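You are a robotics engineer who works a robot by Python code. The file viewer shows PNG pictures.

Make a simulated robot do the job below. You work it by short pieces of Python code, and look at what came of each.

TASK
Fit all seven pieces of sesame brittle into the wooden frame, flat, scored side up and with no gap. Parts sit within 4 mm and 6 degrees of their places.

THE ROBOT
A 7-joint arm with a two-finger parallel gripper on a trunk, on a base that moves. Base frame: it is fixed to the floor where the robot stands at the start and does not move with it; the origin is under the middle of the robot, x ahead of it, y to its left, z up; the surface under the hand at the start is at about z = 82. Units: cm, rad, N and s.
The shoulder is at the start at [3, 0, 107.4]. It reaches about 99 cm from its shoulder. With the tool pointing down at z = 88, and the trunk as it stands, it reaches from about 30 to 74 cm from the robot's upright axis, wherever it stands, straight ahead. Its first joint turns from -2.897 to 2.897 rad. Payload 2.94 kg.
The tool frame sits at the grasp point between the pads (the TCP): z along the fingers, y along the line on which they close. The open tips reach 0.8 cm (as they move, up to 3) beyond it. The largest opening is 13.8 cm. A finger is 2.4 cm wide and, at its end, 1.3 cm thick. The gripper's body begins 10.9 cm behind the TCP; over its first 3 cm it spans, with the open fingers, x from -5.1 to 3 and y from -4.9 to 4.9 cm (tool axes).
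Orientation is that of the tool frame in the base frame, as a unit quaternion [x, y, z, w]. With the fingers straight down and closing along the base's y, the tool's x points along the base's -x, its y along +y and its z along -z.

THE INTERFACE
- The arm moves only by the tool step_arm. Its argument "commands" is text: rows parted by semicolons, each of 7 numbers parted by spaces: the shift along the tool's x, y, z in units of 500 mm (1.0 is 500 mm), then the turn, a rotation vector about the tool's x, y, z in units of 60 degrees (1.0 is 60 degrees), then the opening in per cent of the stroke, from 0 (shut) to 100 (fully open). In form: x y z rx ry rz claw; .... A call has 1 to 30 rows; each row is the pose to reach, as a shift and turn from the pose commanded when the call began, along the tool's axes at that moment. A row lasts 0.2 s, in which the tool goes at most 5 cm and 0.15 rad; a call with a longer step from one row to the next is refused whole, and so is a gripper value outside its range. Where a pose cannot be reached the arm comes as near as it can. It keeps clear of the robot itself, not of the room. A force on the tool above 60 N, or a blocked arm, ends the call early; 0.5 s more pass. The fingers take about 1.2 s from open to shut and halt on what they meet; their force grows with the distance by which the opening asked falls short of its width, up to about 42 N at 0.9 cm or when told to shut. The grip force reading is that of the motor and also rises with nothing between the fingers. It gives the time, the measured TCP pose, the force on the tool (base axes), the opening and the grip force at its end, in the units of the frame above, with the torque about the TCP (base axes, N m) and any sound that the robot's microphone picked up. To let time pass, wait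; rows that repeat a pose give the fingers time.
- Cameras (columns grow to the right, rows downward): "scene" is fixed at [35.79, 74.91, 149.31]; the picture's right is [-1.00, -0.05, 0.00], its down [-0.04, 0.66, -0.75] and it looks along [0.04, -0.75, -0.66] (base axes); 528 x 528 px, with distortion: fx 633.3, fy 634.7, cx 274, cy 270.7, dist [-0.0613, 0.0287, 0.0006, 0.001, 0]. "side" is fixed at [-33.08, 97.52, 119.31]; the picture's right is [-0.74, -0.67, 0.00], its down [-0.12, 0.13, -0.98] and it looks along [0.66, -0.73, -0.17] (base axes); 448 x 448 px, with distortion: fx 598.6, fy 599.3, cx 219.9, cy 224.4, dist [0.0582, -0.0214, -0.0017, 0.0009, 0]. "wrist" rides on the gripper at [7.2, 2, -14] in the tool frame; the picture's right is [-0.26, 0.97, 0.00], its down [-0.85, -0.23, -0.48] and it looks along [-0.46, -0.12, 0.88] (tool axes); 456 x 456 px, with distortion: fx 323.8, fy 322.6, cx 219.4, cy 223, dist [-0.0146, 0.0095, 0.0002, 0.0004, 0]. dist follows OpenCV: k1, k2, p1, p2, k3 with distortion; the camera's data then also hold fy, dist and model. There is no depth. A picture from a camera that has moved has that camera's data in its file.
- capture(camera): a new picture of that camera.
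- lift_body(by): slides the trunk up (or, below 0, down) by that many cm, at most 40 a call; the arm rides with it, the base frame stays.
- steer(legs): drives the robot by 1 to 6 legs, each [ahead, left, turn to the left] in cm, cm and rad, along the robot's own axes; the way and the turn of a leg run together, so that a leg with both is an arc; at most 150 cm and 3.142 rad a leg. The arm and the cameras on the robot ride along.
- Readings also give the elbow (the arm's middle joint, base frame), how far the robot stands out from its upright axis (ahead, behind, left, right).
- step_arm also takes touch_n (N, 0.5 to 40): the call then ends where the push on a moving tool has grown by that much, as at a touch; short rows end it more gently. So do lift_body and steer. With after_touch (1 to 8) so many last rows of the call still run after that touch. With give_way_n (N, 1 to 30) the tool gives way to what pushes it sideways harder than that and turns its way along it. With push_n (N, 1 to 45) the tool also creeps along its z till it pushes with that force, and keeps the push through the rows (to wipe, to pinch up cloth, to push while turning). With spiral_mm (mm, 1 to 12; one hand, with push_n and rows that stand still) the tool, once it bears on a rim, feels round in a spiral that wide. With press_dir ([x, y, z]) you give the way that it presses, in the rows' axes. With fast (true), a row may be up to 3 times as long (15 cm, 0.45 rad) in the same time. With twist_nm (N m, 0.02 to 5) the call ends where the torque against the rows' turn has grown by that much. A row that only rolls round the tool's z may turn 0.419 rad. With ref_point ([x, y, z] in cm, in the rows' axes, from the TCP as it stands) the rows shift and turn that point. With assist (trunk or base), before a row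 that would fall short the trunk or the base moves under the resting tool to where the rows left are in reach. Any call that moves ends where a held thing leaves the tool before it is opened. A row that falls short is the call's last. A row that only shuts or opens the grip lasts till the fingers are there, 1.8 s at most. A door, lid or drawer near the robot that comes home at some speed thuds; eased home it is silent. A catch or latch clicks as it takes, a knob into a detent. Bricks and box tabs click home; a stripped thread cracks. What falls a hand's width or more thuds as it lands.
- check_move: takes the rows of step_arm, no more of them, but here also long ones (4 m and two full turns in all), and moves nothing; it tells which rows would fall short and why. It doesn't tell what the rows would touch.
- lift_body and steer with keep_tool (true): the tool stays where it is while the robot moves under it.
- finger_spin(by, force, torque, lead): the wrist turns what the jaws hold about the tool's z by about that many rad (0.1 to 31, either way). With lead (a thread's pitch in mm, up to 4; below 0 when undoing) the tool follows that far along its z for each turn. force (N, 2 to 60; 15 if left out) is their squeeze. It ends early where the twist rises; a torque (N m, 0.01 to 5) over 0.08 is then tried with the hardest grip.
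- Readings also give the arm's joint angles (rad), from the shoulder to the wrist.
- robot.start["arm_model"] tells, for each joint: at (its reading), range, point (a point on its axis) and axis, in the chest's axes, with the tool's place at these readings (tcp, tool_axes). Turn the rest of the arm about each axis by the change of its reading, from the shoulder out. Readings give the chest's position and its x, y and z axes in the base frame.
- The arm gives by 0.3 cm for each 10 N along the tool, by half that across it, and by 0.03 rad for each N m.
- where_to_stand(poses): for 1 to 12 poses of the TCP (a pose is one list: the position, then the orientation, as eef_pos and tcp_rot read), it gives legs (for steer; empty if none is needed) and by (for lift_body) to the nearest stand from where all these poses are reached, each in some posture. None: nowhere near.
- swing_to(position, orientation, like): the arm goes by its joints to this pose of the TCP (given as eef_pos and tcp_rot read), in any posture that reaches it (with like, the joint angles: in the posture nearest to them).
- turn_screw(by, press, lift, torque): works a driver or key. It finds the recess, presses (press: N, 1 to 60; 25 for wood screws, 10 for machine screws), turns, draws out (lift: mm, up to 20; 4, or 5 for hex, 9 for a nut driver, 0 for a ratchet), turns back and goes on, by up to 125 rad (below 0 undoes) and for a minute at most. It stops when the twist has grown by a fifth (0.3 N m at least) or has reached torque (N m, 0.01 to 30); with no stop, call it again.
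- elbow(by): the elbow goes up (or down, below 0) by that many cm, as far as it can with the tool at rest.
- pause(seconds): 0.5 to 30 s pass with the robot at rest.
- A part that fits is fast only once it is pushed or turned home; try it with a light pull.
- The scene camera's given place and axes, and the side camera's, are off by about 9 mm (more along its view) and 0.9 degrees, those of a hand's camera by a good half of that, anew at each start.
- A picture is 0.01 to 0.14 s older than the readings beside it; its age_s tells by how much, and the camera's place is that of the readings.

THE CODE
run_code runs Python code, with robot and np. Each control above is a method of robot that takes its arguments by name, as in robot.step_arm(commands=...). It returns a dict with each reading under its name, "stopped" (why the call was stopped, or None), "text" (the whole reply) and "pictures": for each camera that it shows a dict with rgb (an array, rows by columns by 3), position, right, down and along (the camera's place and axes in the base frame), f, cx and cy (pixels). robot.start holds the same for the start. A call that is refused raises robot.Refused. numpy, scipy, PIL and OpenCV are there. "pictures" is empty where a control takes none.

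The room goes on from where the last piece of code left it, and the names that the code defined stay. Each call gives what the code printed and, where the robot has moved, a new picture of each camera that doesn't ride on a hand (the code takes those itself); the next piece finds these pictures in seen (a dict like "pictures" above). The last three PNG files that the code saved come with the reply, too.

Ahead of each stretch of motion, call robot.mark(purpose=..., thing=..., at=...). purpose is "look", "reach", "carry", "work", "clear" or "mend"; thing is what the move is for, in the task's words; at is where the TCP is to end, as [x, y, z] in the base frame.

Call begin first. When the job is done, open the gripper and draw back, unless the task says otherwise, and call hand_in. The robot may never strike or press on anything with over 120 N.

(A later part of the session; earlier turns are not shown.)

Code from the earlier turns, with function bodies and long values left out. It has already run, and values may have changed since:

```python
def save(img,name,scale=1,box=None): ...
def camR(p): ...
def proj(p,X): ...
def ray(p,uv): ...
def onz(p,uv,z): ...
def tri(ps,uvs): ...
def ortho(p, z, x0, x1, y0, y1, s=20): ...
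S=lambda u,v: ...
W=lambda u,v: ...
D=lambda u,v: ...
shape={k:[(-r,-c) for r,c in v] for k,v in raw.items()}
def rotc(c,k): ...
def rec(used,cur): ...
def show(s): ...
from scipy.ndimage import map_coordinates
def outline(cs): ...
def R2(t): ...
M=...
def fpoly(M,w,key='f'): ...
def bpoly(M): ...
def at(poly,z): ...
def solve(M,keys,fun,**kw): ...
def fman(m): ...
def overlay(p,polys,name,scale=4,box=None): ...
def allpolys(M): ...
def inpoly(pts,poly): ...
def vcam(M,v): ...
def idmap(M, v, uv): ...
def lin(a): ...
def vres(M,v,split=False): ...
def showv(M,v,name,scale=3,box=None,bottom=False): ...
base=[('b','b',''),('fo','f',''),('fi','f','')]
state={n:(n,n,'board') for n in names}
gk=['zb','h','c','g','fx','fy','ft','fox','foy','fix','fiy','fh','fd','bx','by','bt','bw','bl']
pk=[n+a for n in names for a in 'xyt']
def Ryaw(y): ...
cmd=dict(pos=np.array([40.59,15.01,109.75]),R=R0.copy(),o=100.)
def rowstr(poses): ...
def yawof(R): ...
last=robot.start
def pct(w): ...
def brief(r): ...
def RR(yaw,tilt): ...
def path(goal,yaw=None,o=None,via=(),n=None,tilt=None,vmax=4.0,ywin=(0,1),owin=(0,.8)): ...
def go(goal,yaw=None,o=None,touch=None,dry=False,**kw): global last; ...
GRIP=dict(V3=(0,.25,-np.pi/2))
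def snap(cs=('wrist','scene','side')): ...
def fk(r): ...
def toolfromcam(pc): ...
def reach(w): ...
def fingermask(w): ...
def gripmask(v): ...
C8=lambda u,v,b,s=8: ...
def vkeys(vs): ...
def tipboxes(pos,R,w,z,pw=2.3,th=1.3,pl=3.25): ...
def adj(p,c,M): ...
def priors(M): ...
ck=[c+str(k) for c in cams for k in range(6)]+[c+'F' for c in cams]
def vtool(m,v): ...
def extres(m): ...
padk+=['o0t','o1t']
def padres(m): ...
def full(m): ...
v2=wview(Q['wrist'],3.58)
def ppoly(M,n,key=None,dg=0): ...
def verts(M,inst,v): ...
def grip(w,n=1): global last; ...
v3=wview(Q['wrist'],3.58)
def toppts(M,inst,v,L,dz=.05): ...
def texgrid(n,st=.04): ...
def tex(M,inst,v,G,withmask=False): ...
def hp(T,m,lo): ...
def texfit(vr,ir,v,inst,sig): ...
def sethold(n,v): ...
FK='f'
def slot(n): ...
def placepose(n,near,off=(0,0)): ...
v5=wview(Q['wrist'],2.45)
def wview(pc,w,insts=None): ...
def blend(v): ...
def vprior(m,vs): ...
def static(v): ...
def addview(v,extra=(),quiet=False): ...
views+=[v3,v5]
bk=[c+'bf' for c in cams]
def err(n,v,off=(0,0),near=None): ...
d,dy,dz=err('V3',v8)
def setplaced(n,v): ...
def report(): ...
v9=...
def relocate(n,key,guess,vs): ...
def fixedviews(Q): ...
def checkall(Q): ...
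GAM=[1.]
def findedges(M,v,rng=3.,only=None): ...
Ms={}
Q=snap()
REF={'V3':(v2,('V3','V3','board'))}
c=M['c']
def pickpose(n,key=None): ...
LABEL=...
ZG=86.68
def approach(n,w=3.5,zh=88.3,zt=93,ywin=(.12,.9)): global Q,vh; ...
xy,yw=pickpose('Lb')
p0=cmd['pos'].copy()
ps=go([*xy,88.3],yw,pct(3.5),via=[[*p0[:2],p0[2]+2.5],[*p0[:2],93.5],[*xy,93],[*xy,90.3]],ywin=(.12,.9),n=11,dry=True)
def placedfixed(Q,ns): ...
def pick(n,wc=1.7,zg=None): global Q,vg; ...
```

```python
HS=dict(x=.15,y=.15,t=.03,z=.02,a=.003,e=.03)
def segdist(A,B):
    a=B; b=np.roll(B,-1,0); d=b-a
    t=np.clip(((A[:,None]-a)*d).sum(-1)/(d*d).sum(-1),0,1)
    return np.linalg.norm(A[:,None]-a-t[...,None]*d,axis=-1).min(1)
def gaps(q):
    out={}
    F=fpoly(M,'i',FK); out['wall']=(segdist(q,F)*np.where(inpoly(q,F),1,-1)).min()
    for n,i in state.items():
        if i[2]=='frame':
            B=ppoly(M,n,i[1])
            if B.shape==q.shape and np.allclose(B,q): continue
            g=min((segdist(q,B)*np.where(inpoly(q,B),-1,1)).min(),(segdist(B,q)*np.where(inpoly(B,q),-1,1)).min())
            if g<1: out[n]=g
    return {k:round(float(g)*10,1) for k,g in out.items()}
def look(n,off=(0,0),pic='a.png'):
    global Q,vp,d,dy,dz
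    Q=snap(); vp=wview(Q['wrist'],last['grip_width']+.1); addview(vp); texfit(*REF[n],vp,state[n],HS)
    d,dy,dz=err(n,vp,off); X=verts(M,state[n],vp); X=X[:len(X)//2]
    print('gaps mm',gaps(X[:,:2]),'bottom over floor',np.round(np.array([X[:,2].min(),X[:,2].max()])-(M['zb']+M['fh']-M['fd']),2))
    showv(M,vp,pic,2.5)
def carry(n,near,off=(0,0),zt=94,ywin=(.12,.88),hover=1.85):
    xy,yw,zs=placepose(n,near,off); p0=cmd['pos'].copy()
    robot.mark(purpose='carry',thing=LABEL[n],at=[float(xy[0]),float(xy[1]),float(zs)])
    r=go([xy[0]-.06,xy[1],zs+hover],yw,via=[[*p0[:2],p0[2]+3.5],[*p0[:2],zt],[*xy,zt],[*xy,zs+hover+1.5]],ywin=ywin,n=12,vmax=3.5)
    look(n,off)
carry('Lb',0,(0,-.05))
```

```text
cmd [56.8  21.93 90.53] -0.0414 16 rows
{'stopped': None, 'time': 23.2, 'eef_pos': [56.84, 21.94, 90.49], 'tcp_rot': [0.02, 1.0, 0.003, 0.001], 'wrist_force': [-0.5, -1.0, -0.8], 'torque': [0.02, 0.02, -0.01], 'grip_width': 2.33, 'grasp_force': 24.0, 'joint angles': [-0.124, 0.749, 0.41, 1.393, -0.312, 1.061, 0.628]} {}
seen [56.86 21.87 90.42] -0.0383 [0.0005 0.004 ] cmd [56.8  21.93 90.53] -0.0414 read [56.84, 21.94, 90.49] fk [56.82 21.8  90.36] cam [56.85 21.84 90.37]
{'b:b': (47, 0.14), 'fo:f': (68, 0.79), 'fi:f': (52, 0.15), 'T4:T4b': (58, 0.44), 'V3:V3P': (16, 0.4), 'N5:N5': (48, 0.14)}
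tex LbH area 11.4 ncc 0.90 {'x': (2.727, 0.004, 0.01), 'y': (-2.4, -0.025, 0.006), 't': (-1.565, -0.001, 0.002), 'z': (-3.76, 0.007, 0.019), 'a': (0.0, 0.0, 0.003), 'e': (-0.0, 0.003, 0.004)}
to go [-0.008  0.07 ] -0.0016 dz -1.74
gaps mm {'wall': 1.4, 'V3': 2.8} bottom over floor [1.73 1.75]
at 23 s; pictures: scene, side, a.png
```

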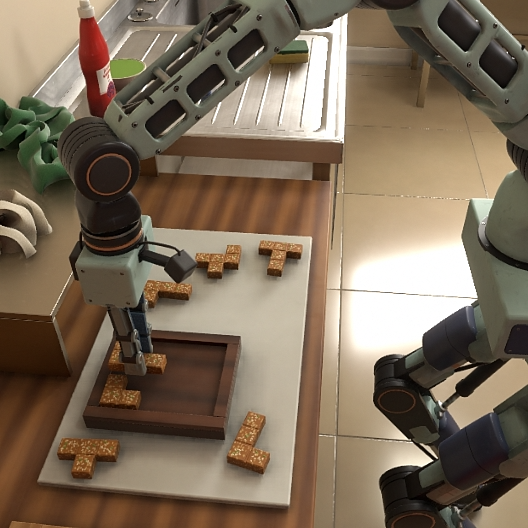

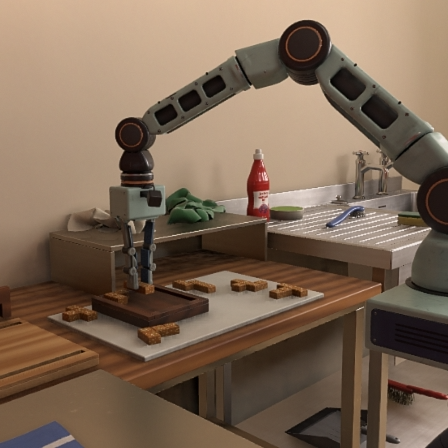

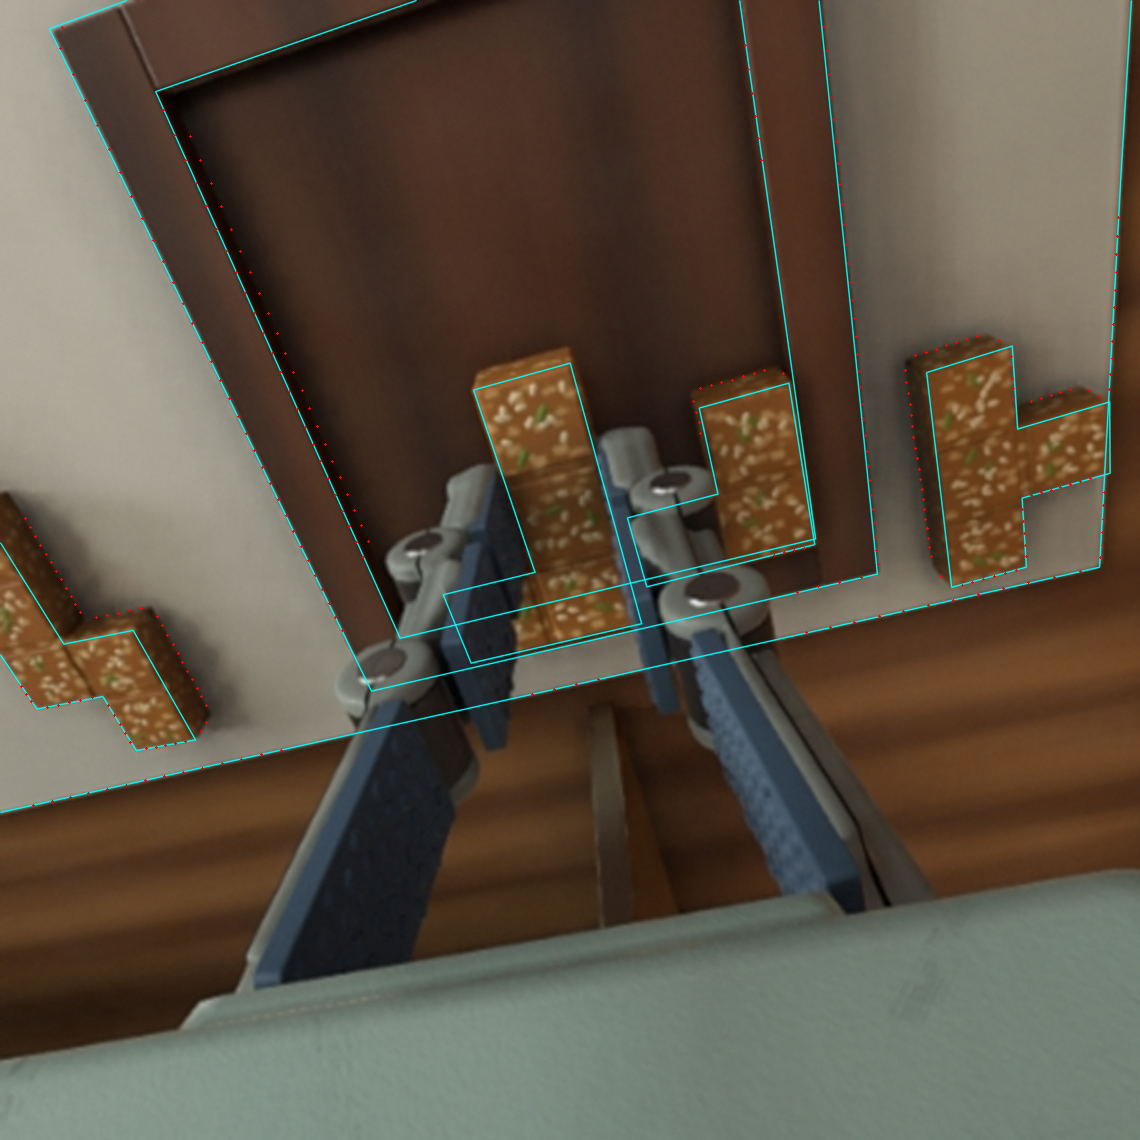

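```python
def lower(n,dxy,dyaw=0,above=0.03,rows=7,off=(0,0),touch=4):
    zs=placepose(n,cmd['yaw'])[2]
    r=go([*(cmd['pos'][:2]+dxy),zs+above],cmd['yaw']+dyaw,n=rows,touch=touch); look(n,off); return r
r=lower('Lb',d+[-.04,.03],dy)
```

```text
cmd [56.75 22.03 88.7 ] -0.043 7 rows
{'stopped': None, 'time': 24.8, 'eef_pos': [56.89, 21.88, 88.75], 'tcp_rot': [0.019, 1.0, 0.002, 0.001], 'wrist_force': [-0.6, -0.3, 0.5], 'torque': [-0.07, -0.04, 0.0], 'grip_width': 2.33, 'grasp_force': 24.6, 'joint angles': [-0.133, 0.77, 0.401, 1.405, -0.321, 1.028, 0.637]} {}
seen [56.8  21.98 88.77] -0.0374 [0.0027 0.0034] cmd [56.75 22.03 88.7 ] -0.043 read [56.89, 21.88, 88.75] fk [56.77 21.98 88.66] cam [56.9  22.08 88.73]
{'b:b': (32, 0.12), 'fo:f': (76, 0.83), 'fi:f': (73, 0.14), 'T4:T4b': (60, 0.38), 'V3:V3P': (15, 0.45), 'N5:N5': (40, 0.15)}
tex LbH area 11.4 ncc 0.90 {'x': (2.722, -0.005, 0.01), 'y': (-2.399, 0.001, 0.006), 't': (-1.565, 0.0, 0.002), 'z': (-3.754, 0.006, 0.019), 'a': (0.0, 0.0, 0.003), 'e': (0.001, 0.001, 0.004)}
to go [0.048 0.001] -0.0027 dz -0.1
gaps mm {'wall': 2.0, 'V3': 1.6} bottom over floor [0.09 0.11]
at 25 s; pictures: scene, side, a.png
```

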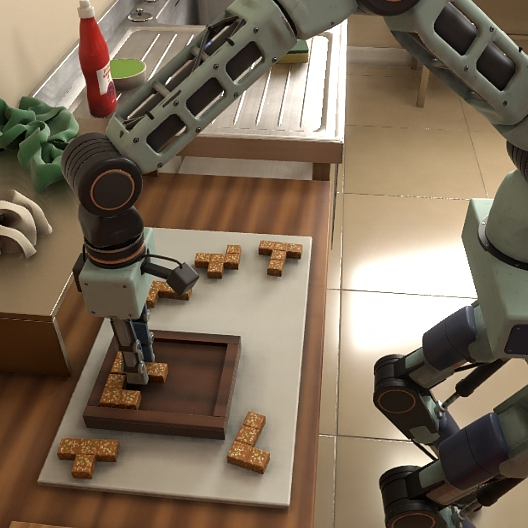

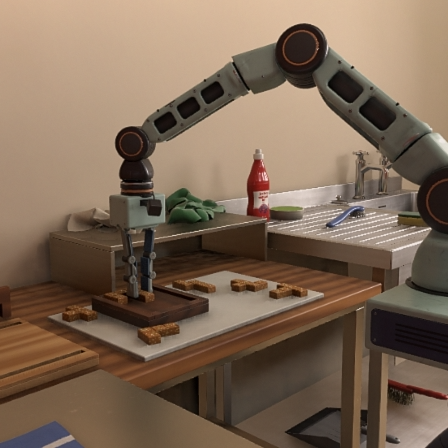

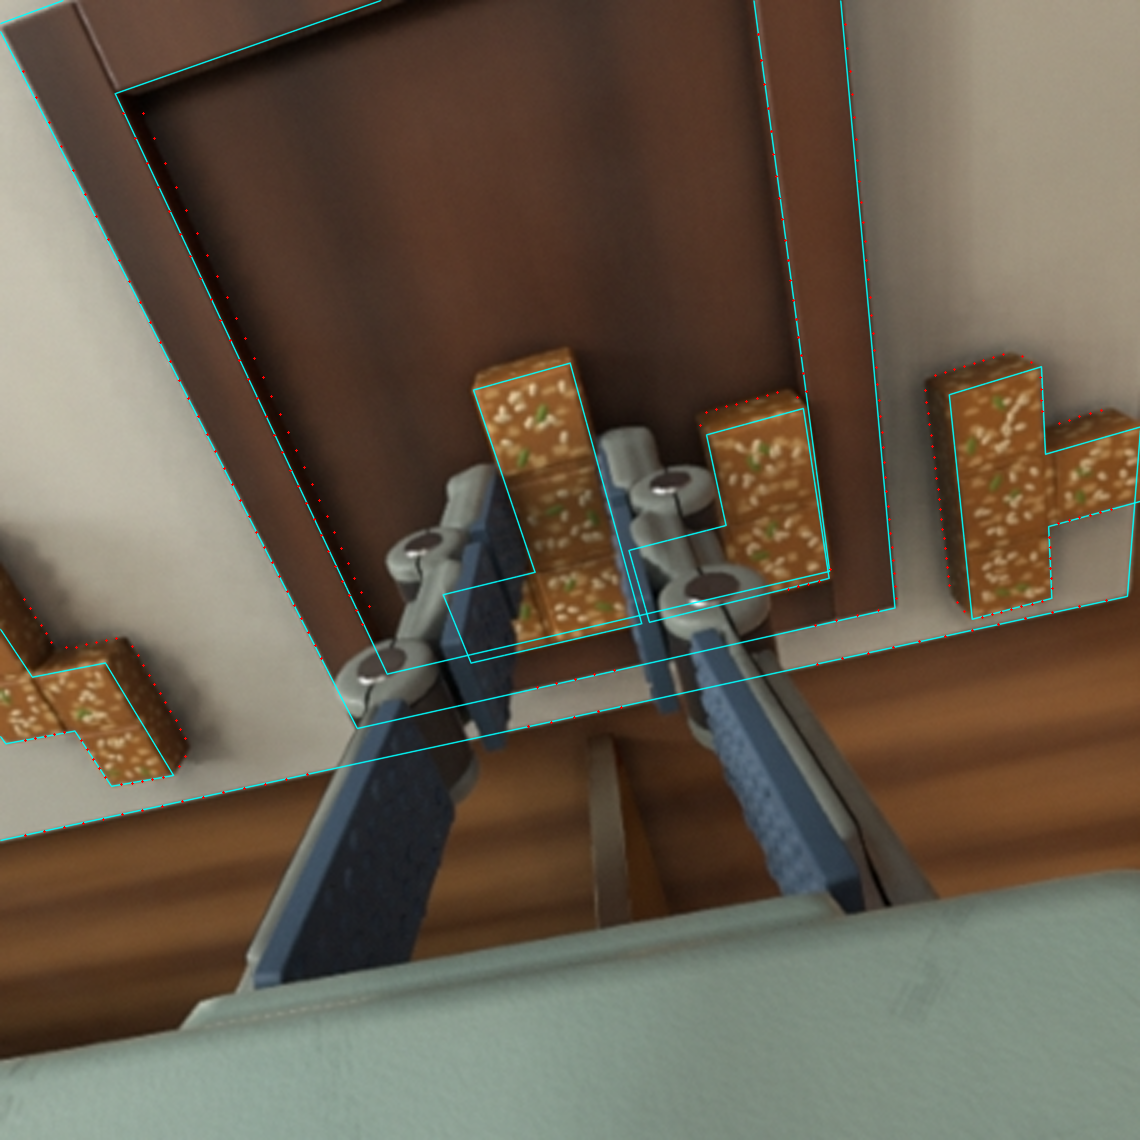

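```python
def release(n,shift=(0,0,0),w=3.2,dyaw=0):
    global last,Q,vr
    p=cmd['pos']+shift; R=RR(cmd['yaw']+dyaw,cmd['tilt'])
    robot.mark(purpose='clear',thing=LABEL[n],at=[float(x) for x in p])
    rows=([(p,R,cmd['o'])] if np.any(shift) else [])+[(p,R,pct(w))]
    r=robot.step_arm(commands=rowstr(rows)); last=r; cmd.update(pos=p,R=R,yaw=cmd['yaw']+dyaw,o=pct(w)); brief(r)
    setplaced(n,vp); Q=snap(); vr=wview(Q['wrist'],w+.1,[i for i in base+list(state.values())])
    addview(vr,[state[n][1]+a for a in 'xyt']); texfit(*REF[n],vr,state[n],dict(x=.3,y=.3,t=.05)); report(); print('gaps',gaps(ppoly(M,n,state[n][1])))
    showv(M,vr,'b.png',2.5); checkall(Q)
release('Lb',(.04,0,-.08))
```

```text
{'stopped': None, 'time': 25.5, 'eef_pos': [56.84, 21.98, 88.66], 'tcp_rot': [0.02, 1.0, 0.001, 0.0], 'wrist_force': [-0.3, 0.3, 0.0], 'torque': [0.04, -0.01, 0.0], 'grip_width': 3.21, 'grasp_force': 0.1, 'joint angles': [-0.134, 0.775, 0.4, 1.4, -0.321, 1.028, 0.637]} {}
seen [56.95 21.99 88.63] -0.0377 [0.0024 0.0022] cmd [56.79 22.03 88.62] -0.043 read [56.84, 21.98, 88.66] fk [56.89 22.02 88.51] cam [57.04 22.02 88.6 ]
{'b:b': (30, 0.13), 'fo:f': (74, 0.74), 'fi:f': (72, 0.23), 'T4:T4b': (58, 0.49), 'V3:V3P': (12, 0.48), 'N5:N5': (38, 0.19), 'Lb:LbP': (51, 0.68)}
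tex LbP area 14.0 ncc 0.91 {'x': (59.565, 0.011, 0.004), 'y': (19.488, 0.036, 0.004), 't': (-1.603, 0.001, 0.001)}
   V3 off mm [-0.1 -0.4] deg 0.87
   Lb off mm [ 0.8 -0.1] deg 0.15
gaps {'wall': 0.7, 'V3': 1.7}
{'f': ([0.01, -0.03, -0.0], 100, 0.7), 'T4b': ([-0.01, -0.03, 0.01], 35, 0.5), 'La': ([-0.01, 0.0, -0.0], 49, 0.4), 'N5': ([-0.04, -0.0, -0.01], 17, 0.5), 'F5': ([0.02, -0.03, -0.0], 30, 0.6), 'T5': ([0.02, -0.04, -0.0], 29, 0.6)}
at 26 s; pictures: scene, side, b.png
```

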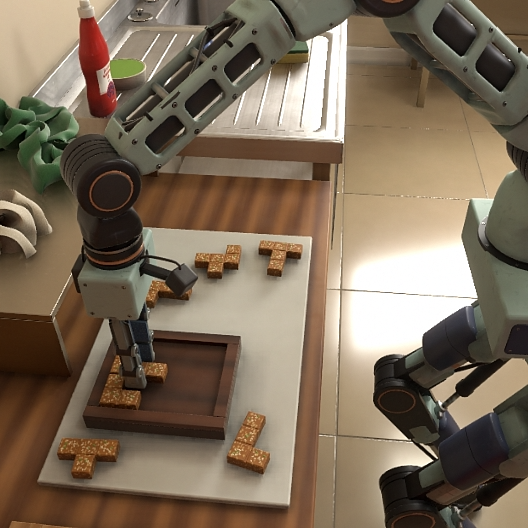

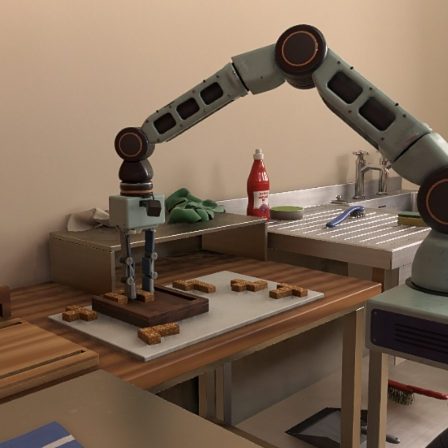

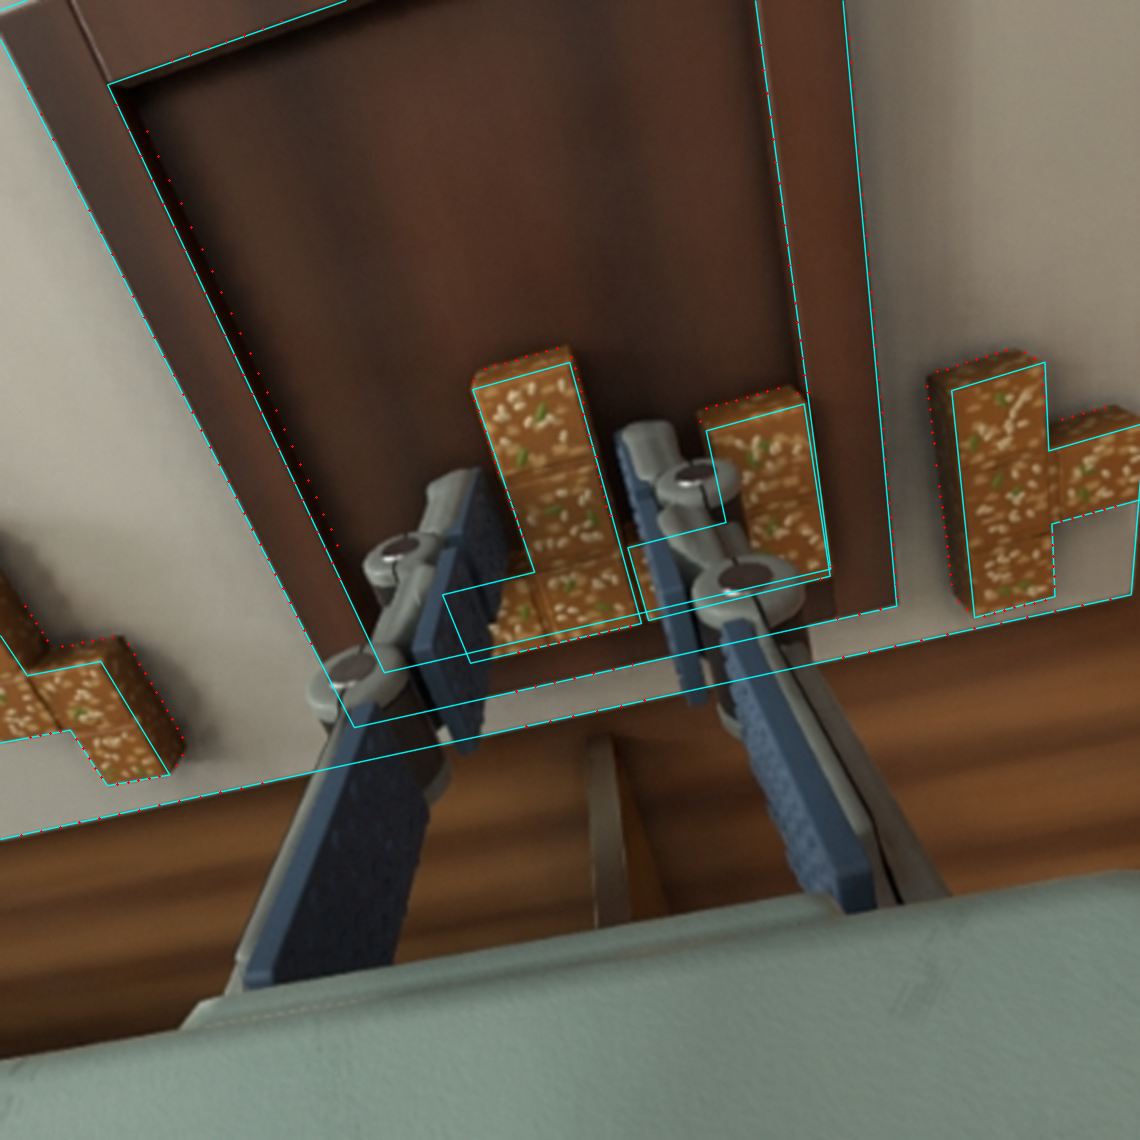

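```python
GRIP['T4']=(-2*c-.25,-c,0.)
approach('T4',w=3.2,zh=89.3,zt=92.3)
pos,R=vtool(M,vh); xy,yw=pickpose('T4'); print('off',pos[:2]-xy)
fing=np.array([[x,-3.0] for x in(-1.2,1.2)])@R2(yw).T+xy; print('finger to frame',segdist(fing,fpoly(M,'o')))
```

```text
cmd [58.62 32.89 89.3 ] 0.0181 11 rows
{'stopped': None, 'time': 28.0, 'eef_pos': [58.53, 33.01, 89.27], 'tcp_rot': [-0.008, 1.0, 0.002, -0.002], 'wrist_force': [0.8, -0.4, 0.4], 'torque': [-0.02, 0.03, 0.03], 'grip_width': 3.21, 'grasp_force': 0.0, 'joint angles': [-0.349, 0.956, 0.387, 1.023, -0.33, 1.22, 0.682]} {}
seen [58.56 32.96 89.3 ] 0.018 [-0.0027  0.0007] cmd [58.62 32.89 89.3 ] 0.0181 read [58.53, 33.01, 89.27] fk [58.52 32.96 89.3 ] cam [58.67 33.07 89.38]
{'b:b': (38, 0.23), 'fo:f': (14, 0.08), 'fi:f': (21, 0.07), 'T4:T4G': (42, 1.0), 'V3:V3P': (30, 0.23), 'Lb:LbP': (59, 0.31)}
seen [58.58 32.94 89.29] 0.017 [-0.0024  0.0002] cmd [58.62 32.89 89.3 ] 0.0181 read [58.53, 33.01, 89.27] fk [58.52 32.96 89.3 ] cam [58.67 33.07 89.38]
{'b:b': (38, 0.13), 'fo:f': (14, 0.09), 'fi:f': (21, 0.09), 'T4:T4G': (42, 0.13), 'V3:V3P': (30, 0.23), 'Lb:LbP': (59, 0.32)}
piece moved by [-0.014 -0.085  0.005]
off [-0.03942747  0.1620621 ]
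finger to frame [0.15384606 0.29182037]
at 28 s; pictures: scene, side, a.png
```

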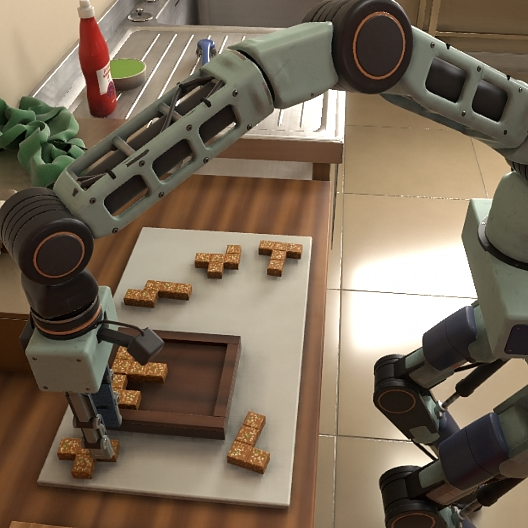

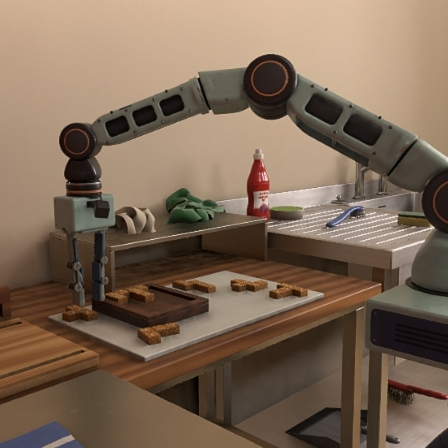

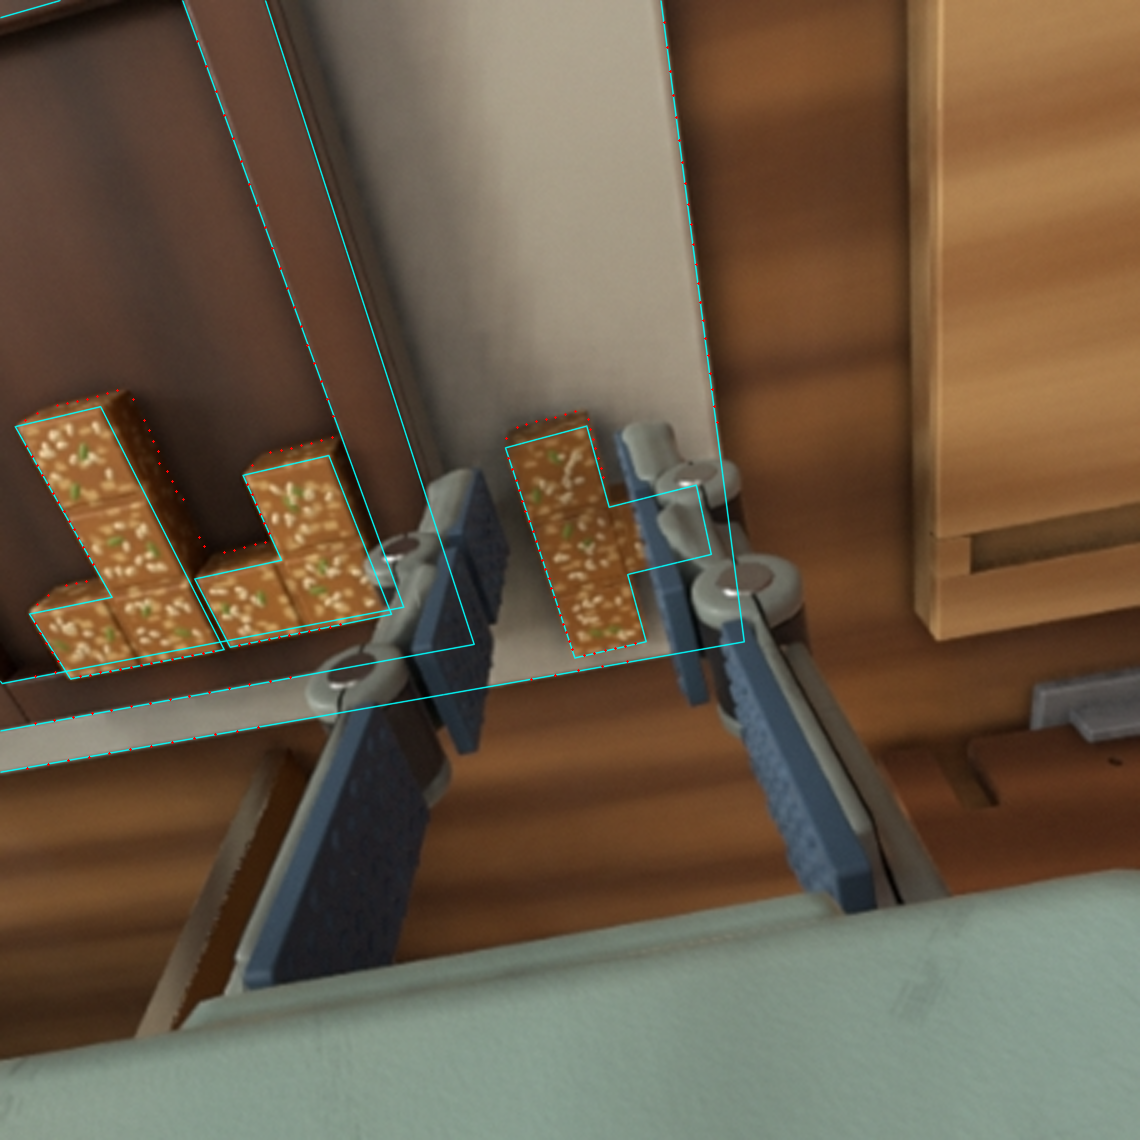

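```python
GRIP['T4']=(-2*c-.32,-c+.11,0.)
pick('T4',wc=1.6);
```

```text
cmd [58.54 32.93 86.68] 0.0231 4 rows
{'stopped': None, 'time': 29.5, 'eef_pos': [58.53, 32.92, 86.46], 'tcp_rot': [-0.011, 1.0, 0.001, -0.003], 'wrist_force': [-0.7, 0.5, 0.1], 'torque': [-0.01, -0.03, -0.01], 'grip_width': 3.21, 'grasp_force': 0.1, 'joint angles': [-0.337, 0.991, 0.407, 1.049, -0.363, 1.169, 0.693]} {}
{'stopped': None, 'time': 30.7, 'eef_pos': [58.52, 32.91, 86.48], 'tcp_rot': [-0.011, 1.0, 0.001, 0.0], 'wrist_force': [0.3, 0.4, -0.6], 'torque': [-0.04, -0.02, -0.01], 'grip_width': 2.34, 'grasp_force': 24.8, 'joint angles': [-0.337, 0.986, 0.405, 1.056, -0.365, 1.162, 0.696]} {'mean force': [0.02, -0.04, 0.04]}
seen [58.48 32.94 86.49] 0.0247 [ 0.0016 -0.0002] cmd [58.54 32.93 86.68] 0.0231 read [58.52, 32.91, 86.48] fk [58.5  32.93 86.55] cam [58.54 33.07 86.72]
{'b:b': (39, 0.17), 'fo:f': (14, 0.17), 'fi:f': (21, 0.1), 'V3:V3P': (33, 0.23), 'Lb:LbP': (35, 0.3)}
tex T4H area 9.3 ncc 0.96 {'x': (5.214, np.float64(0.021), 0.012), 'y': (2.382, np.float64(0.143), 0.008), 't': (-0.003, np.float64(-0.001), 0.002), 'z': (-3.564, np.float64(0.001), 0.02), 'a': (0.0, 0.0, 0.004), 'e': (-0.006, -0.006, 0.003)}
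at 31 s; pictures: scene, side, a.png
```

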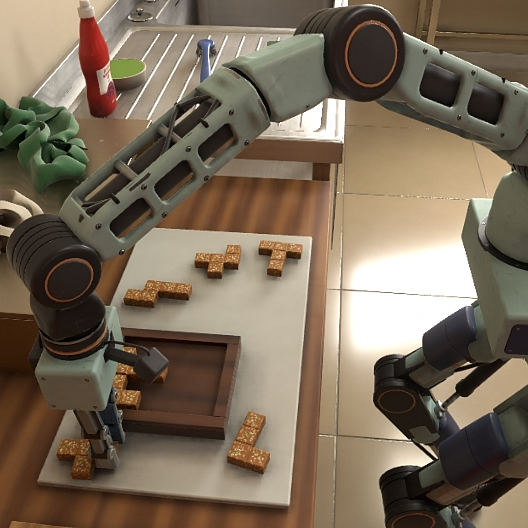

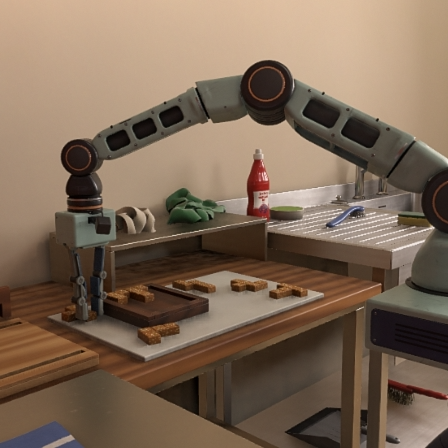

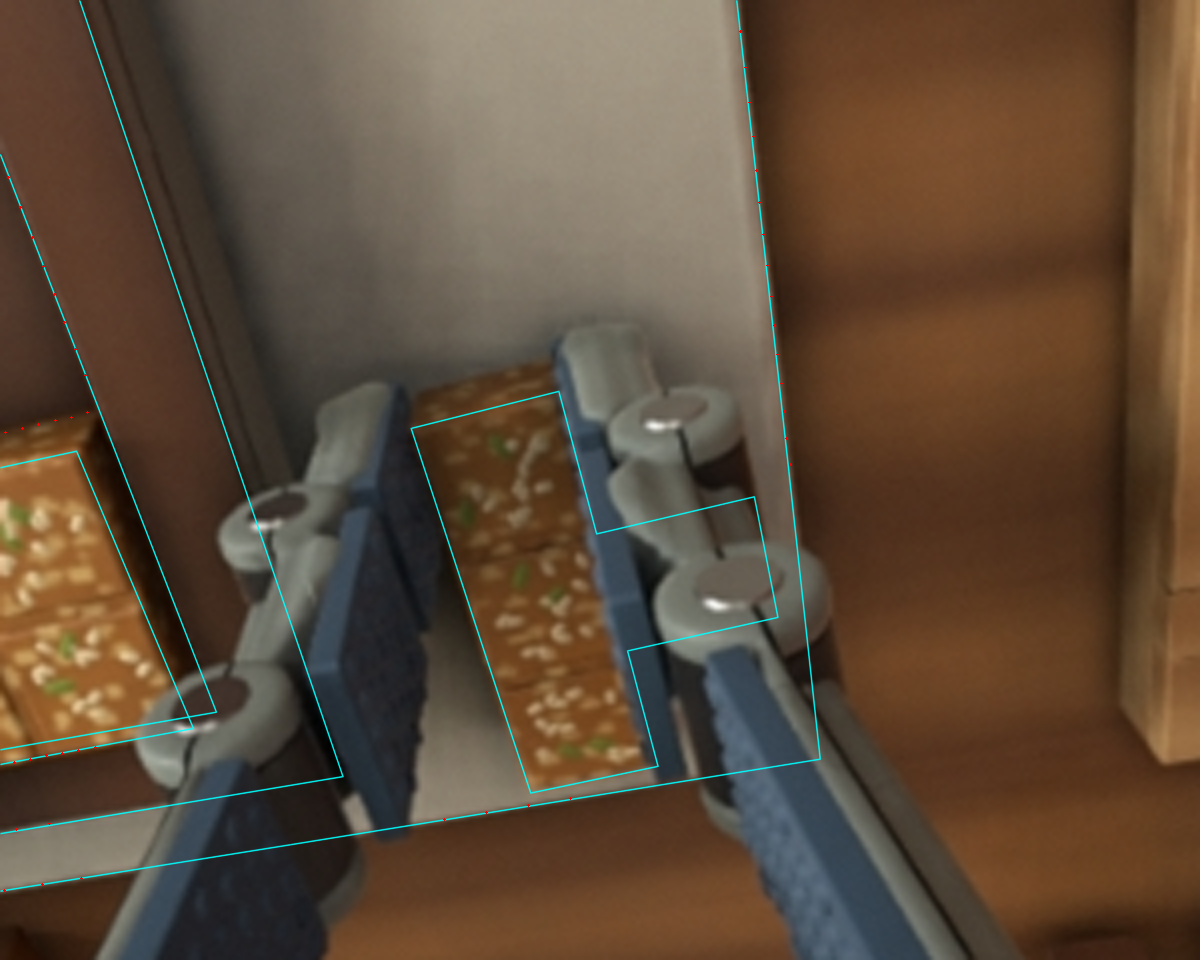

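```python
carry('T4',0,(.02,0),zt=93.5)
```

```text
cmd [54.15 17.28 90.33] -0.0318 12 rows
{'stopped': None, 'time': 33.6, 'eef_pos': [53.96, 17.08, 90.4], 'tcp_rot': [0.016, 1.0, -0.001, 0.001], 'wrist_force': [1.2, -0.8, -0.1], 'torque': [-0.02, 0.01, -0.02], 'grip_width': 2.34, 'grasp_force': 25.0, 'joint angles': [-0.028, 0.642, 0.421, 1.587, -0.304, 0.977, 0.579]} {}
seen [54.08 17.07 90.38] -0.0326 [ 0.0037 -0.0049] cmd [54.15 17.28 90.33] -0.0318 read [53.96, 17.08, 90.4] fk [53.99 17.07 90.26] cam [54.1  17.14 90.5 ]
{'b:b': (34, 0.19), 'fo:f': (77, 0.41), 'fi:f': (18, 0.95), 'V3:V3P': (50, 0.17), 'N5:N5': (52, 0.16), 'Lb:LbP': (25, 0.28)}
tex T4H area 9.3 ncc 0.97 {'x': (5.216, 0.002, 0.012), 'y': (2.378, -0.004, 0.007), 't': (-0.003, -0.0, 0.002), 'z': (-3.565, -0.001, 0.02), 'a': (0.0, 0.0, 0.003), 'e': (-0.006, 0.001, 0.003)}
to go [0.125 0.23 ] 0.0011 dz -1.91
gaps mm {'wall': -0.8, 'Lb': 3.7} bottom over floor [1.89 1.97]
at 34 s; pictures: scene, side, a.png
```

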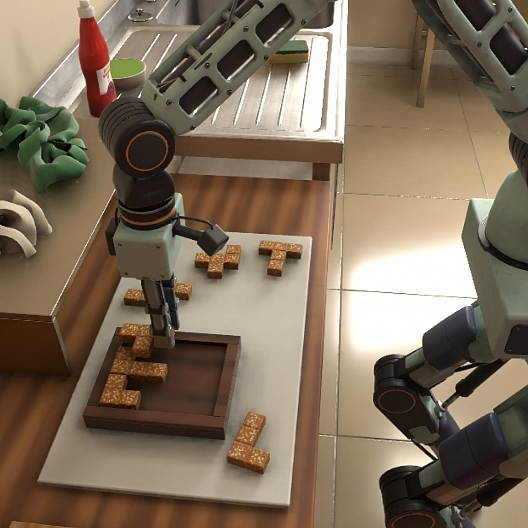

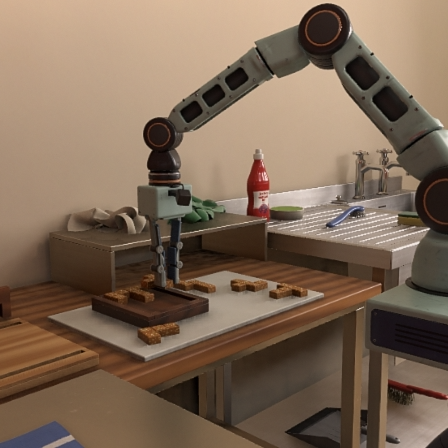

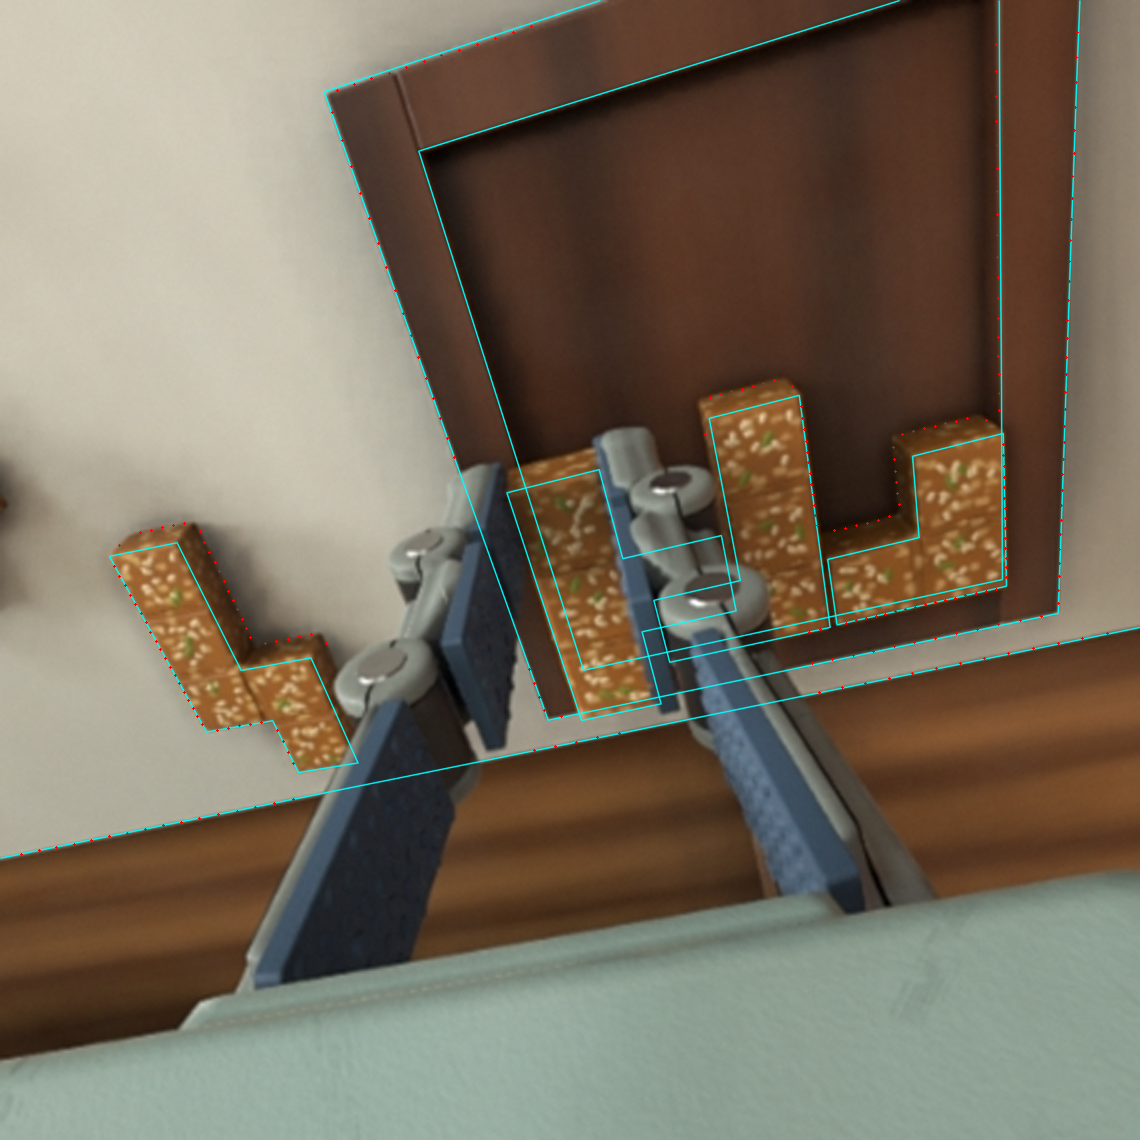

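```python
r=lower('T4',np.array([.05,.08]),0,above=1.02,rows=5,off=(.02,0))
```

```text
cmd [54.2  17.36 89.5 ] -0.0318 5 rows
{'stopped': None, 'time': 34.8, 'eef_pos': [54.32, 17.29, 89.47], 'tcp_rot': [0.016, 1.0, -0.001, 0.0], 'wrist_force': [-0.1, -0.6, 0.2], 'torque': [0.03, 0.05, 0.0], 'grip_width': 2.34, 'grasp_force': 25.0, 'joint angles': [-0.037, 0.661, 0.415, 1.58, -0.311, 0.965, 0.585]} {}
seen [54.33 17.24 89.49] -0.0324 [ 0.0032 -0.0049] cmd [54.2  17.36 89.5 ] -0.0318 read [54.32, 17.29, 89.47] fk [54.26 17.31 89.42] cam [54.49 17.4  89.47]
{'b:b': (32, 0.21), 'fo:f': (78, 0.38), 'fi:f': (22, 0.84), 'V3:V3P': (53, 0.17), 'N5:N5': (58, 0.2), 'Lb:LbP': (26, 0.26)}
tex T4H area 9.3 ncc 0.97 {'x': (5.215, -0.0, 0.012), 'y': (2.379, 0.0, 0.007), 't': (-0.003, -0.0, 0.002), 'z': (-3.566, -0.001, 0.02), 'a': (0.001, 0.0, 0.003), 'e': (-0.006, 0.0, 0.003)}
to go [-0.129  0.052] 0.001 dz -1.01
gaps mm {'wall': -0.0, 'Lb': 1.2} bottom over floor [1.   1.08]
at 35 s; pictures: scene, side, a.png
```

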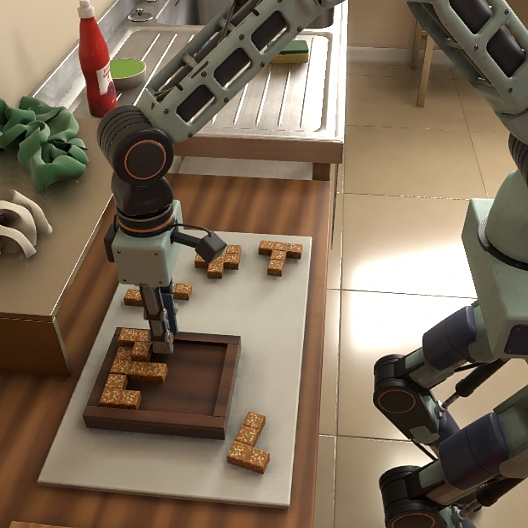

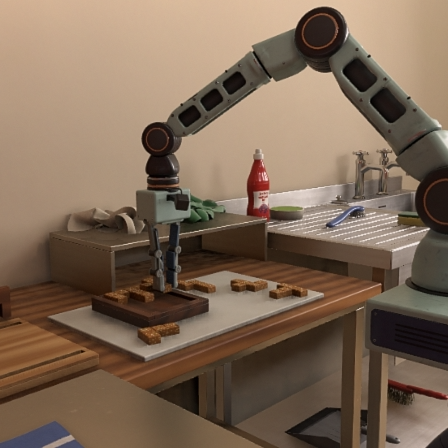

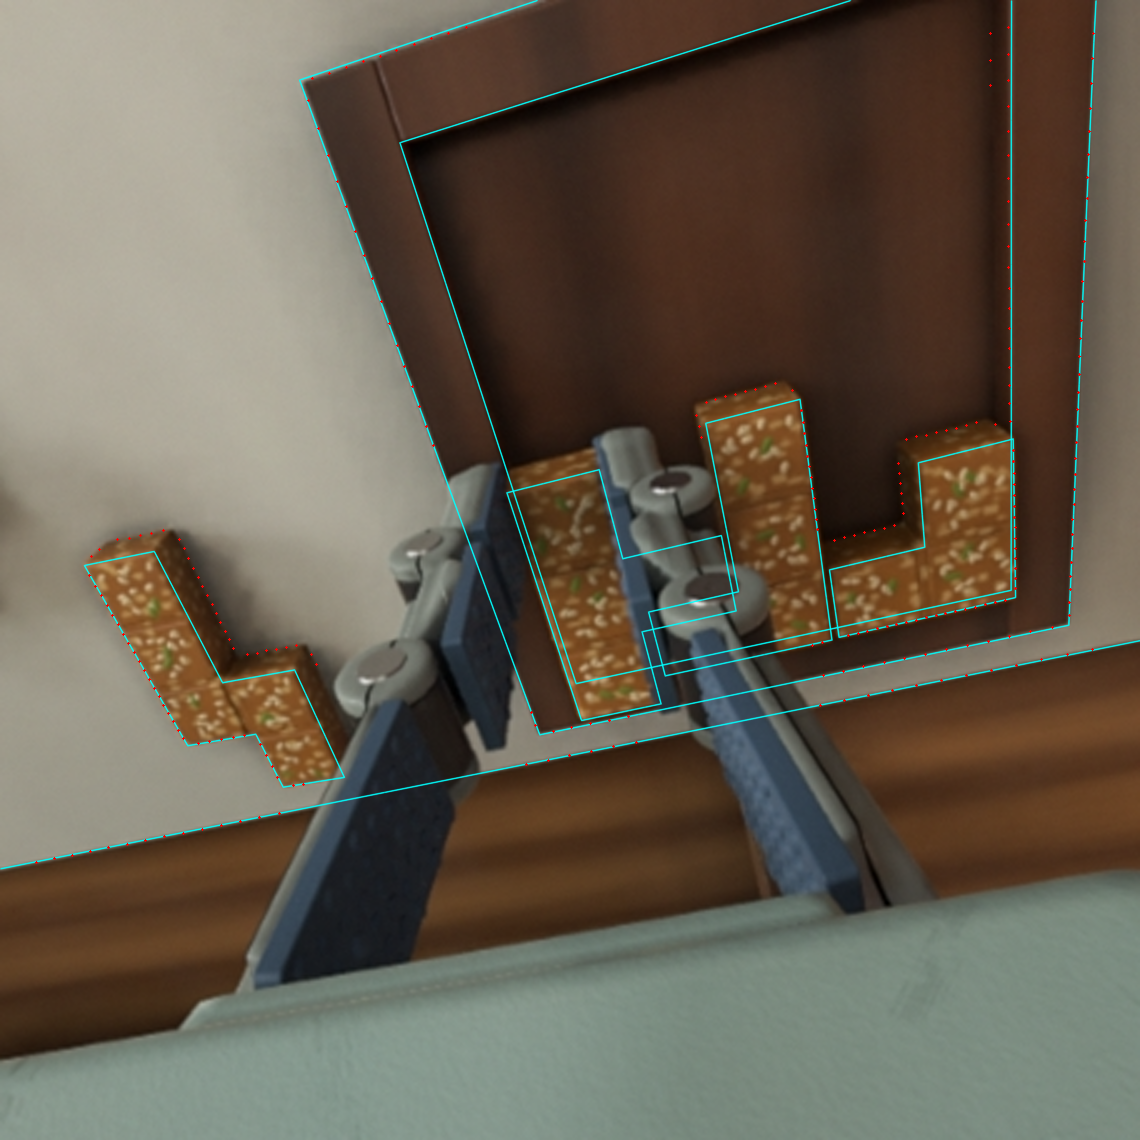

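```python
def rows_go(pts,yaw=None,touch=4):
    global last
    yaw=cmd['yaw'] if yaw is None else yaw; R=RR(yaw,cmd['tilt'])
    ps=[(np.array(p,float),R,cmd['o']) for p in pts]
    r=robot.step_arm(commands=rowstr(ps),touch_n=touch); last=r
    cmd.update(pos=ps[-1][0].copy(),R=R,yaw=yaw)
    if r['stopped']: print('STOP',r['text']); cmd['pos']=(np.array(r['eef_pos'])+fk(r)[0])/2
    print('cmd',np.round(cmd['pos'],2)); brief(r); return r
zs=placepose('T4',0)[2]
r=rows_go([[54.05,17.36,zs+.98],[54.03,17.36,zs+.9],[54.03,17.36,zs+.75],[54.03,17.36,zs+.58],[54.07,17.36,zs+.42],[54.13,17.36,zs+.3]])
look('T4',(.04,0))
```

```text
cmd [54.13 17.36 88.78]
{'stopped': None, 'time': 36.4, 'eef_pos': [53.9, 17.35, 88.79], 'tcp_rot': [0.016, 1.0, -0.001, 0.001], 'wrist_force': [-0.6, -0.4, -0.5], 'torque': [-0.01, 0.02, -0.02], 'grip_width': 2.34, 'grasp_force': 24.6, 'joint angles': [-0.04, 0.665, 0.412, 1.593, -0.314, 0.946, 0.59]} {}
seen [54.08 17.3  88.81] -0.0324 [ 0.004  -0.0045] cmd [54.13 17.36 88.78] -0.0318 read [53.9, 17.35, 88.79] fk [54.07 17.41 88.81] cam [54.25 17.39 88.92]
{'b:b': (31, 0.23), 'fo:f': (82, 0.38), 'fi:f': (20, 0.92), 'V3:V3P': (53, 0.19), 'N5:N5': (58, 0.19), 'Lb:LbP': (25, 0.2)}
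tex T4H area 9.3 ncc 0.97 {'x': (5.215, 0.0, 0.012), 'y': (2.379, -0.0, 0.007), 't': (-0.003, 0.0, 0.002), 'z': (-3.567, -0.001, 0.02), 'a': (0.001, 0.0, 0.003), 'e': (-0.006, -0.0, 0.003)}
to go [ 0.139 -0.008] 0.0008 dz -0.33
gaps mm {'wall': 1.6, 'Lb': 1.9} bottom over floor [0.32 0.4 ]
at 36 s; pictures: scene, side, a.png
```

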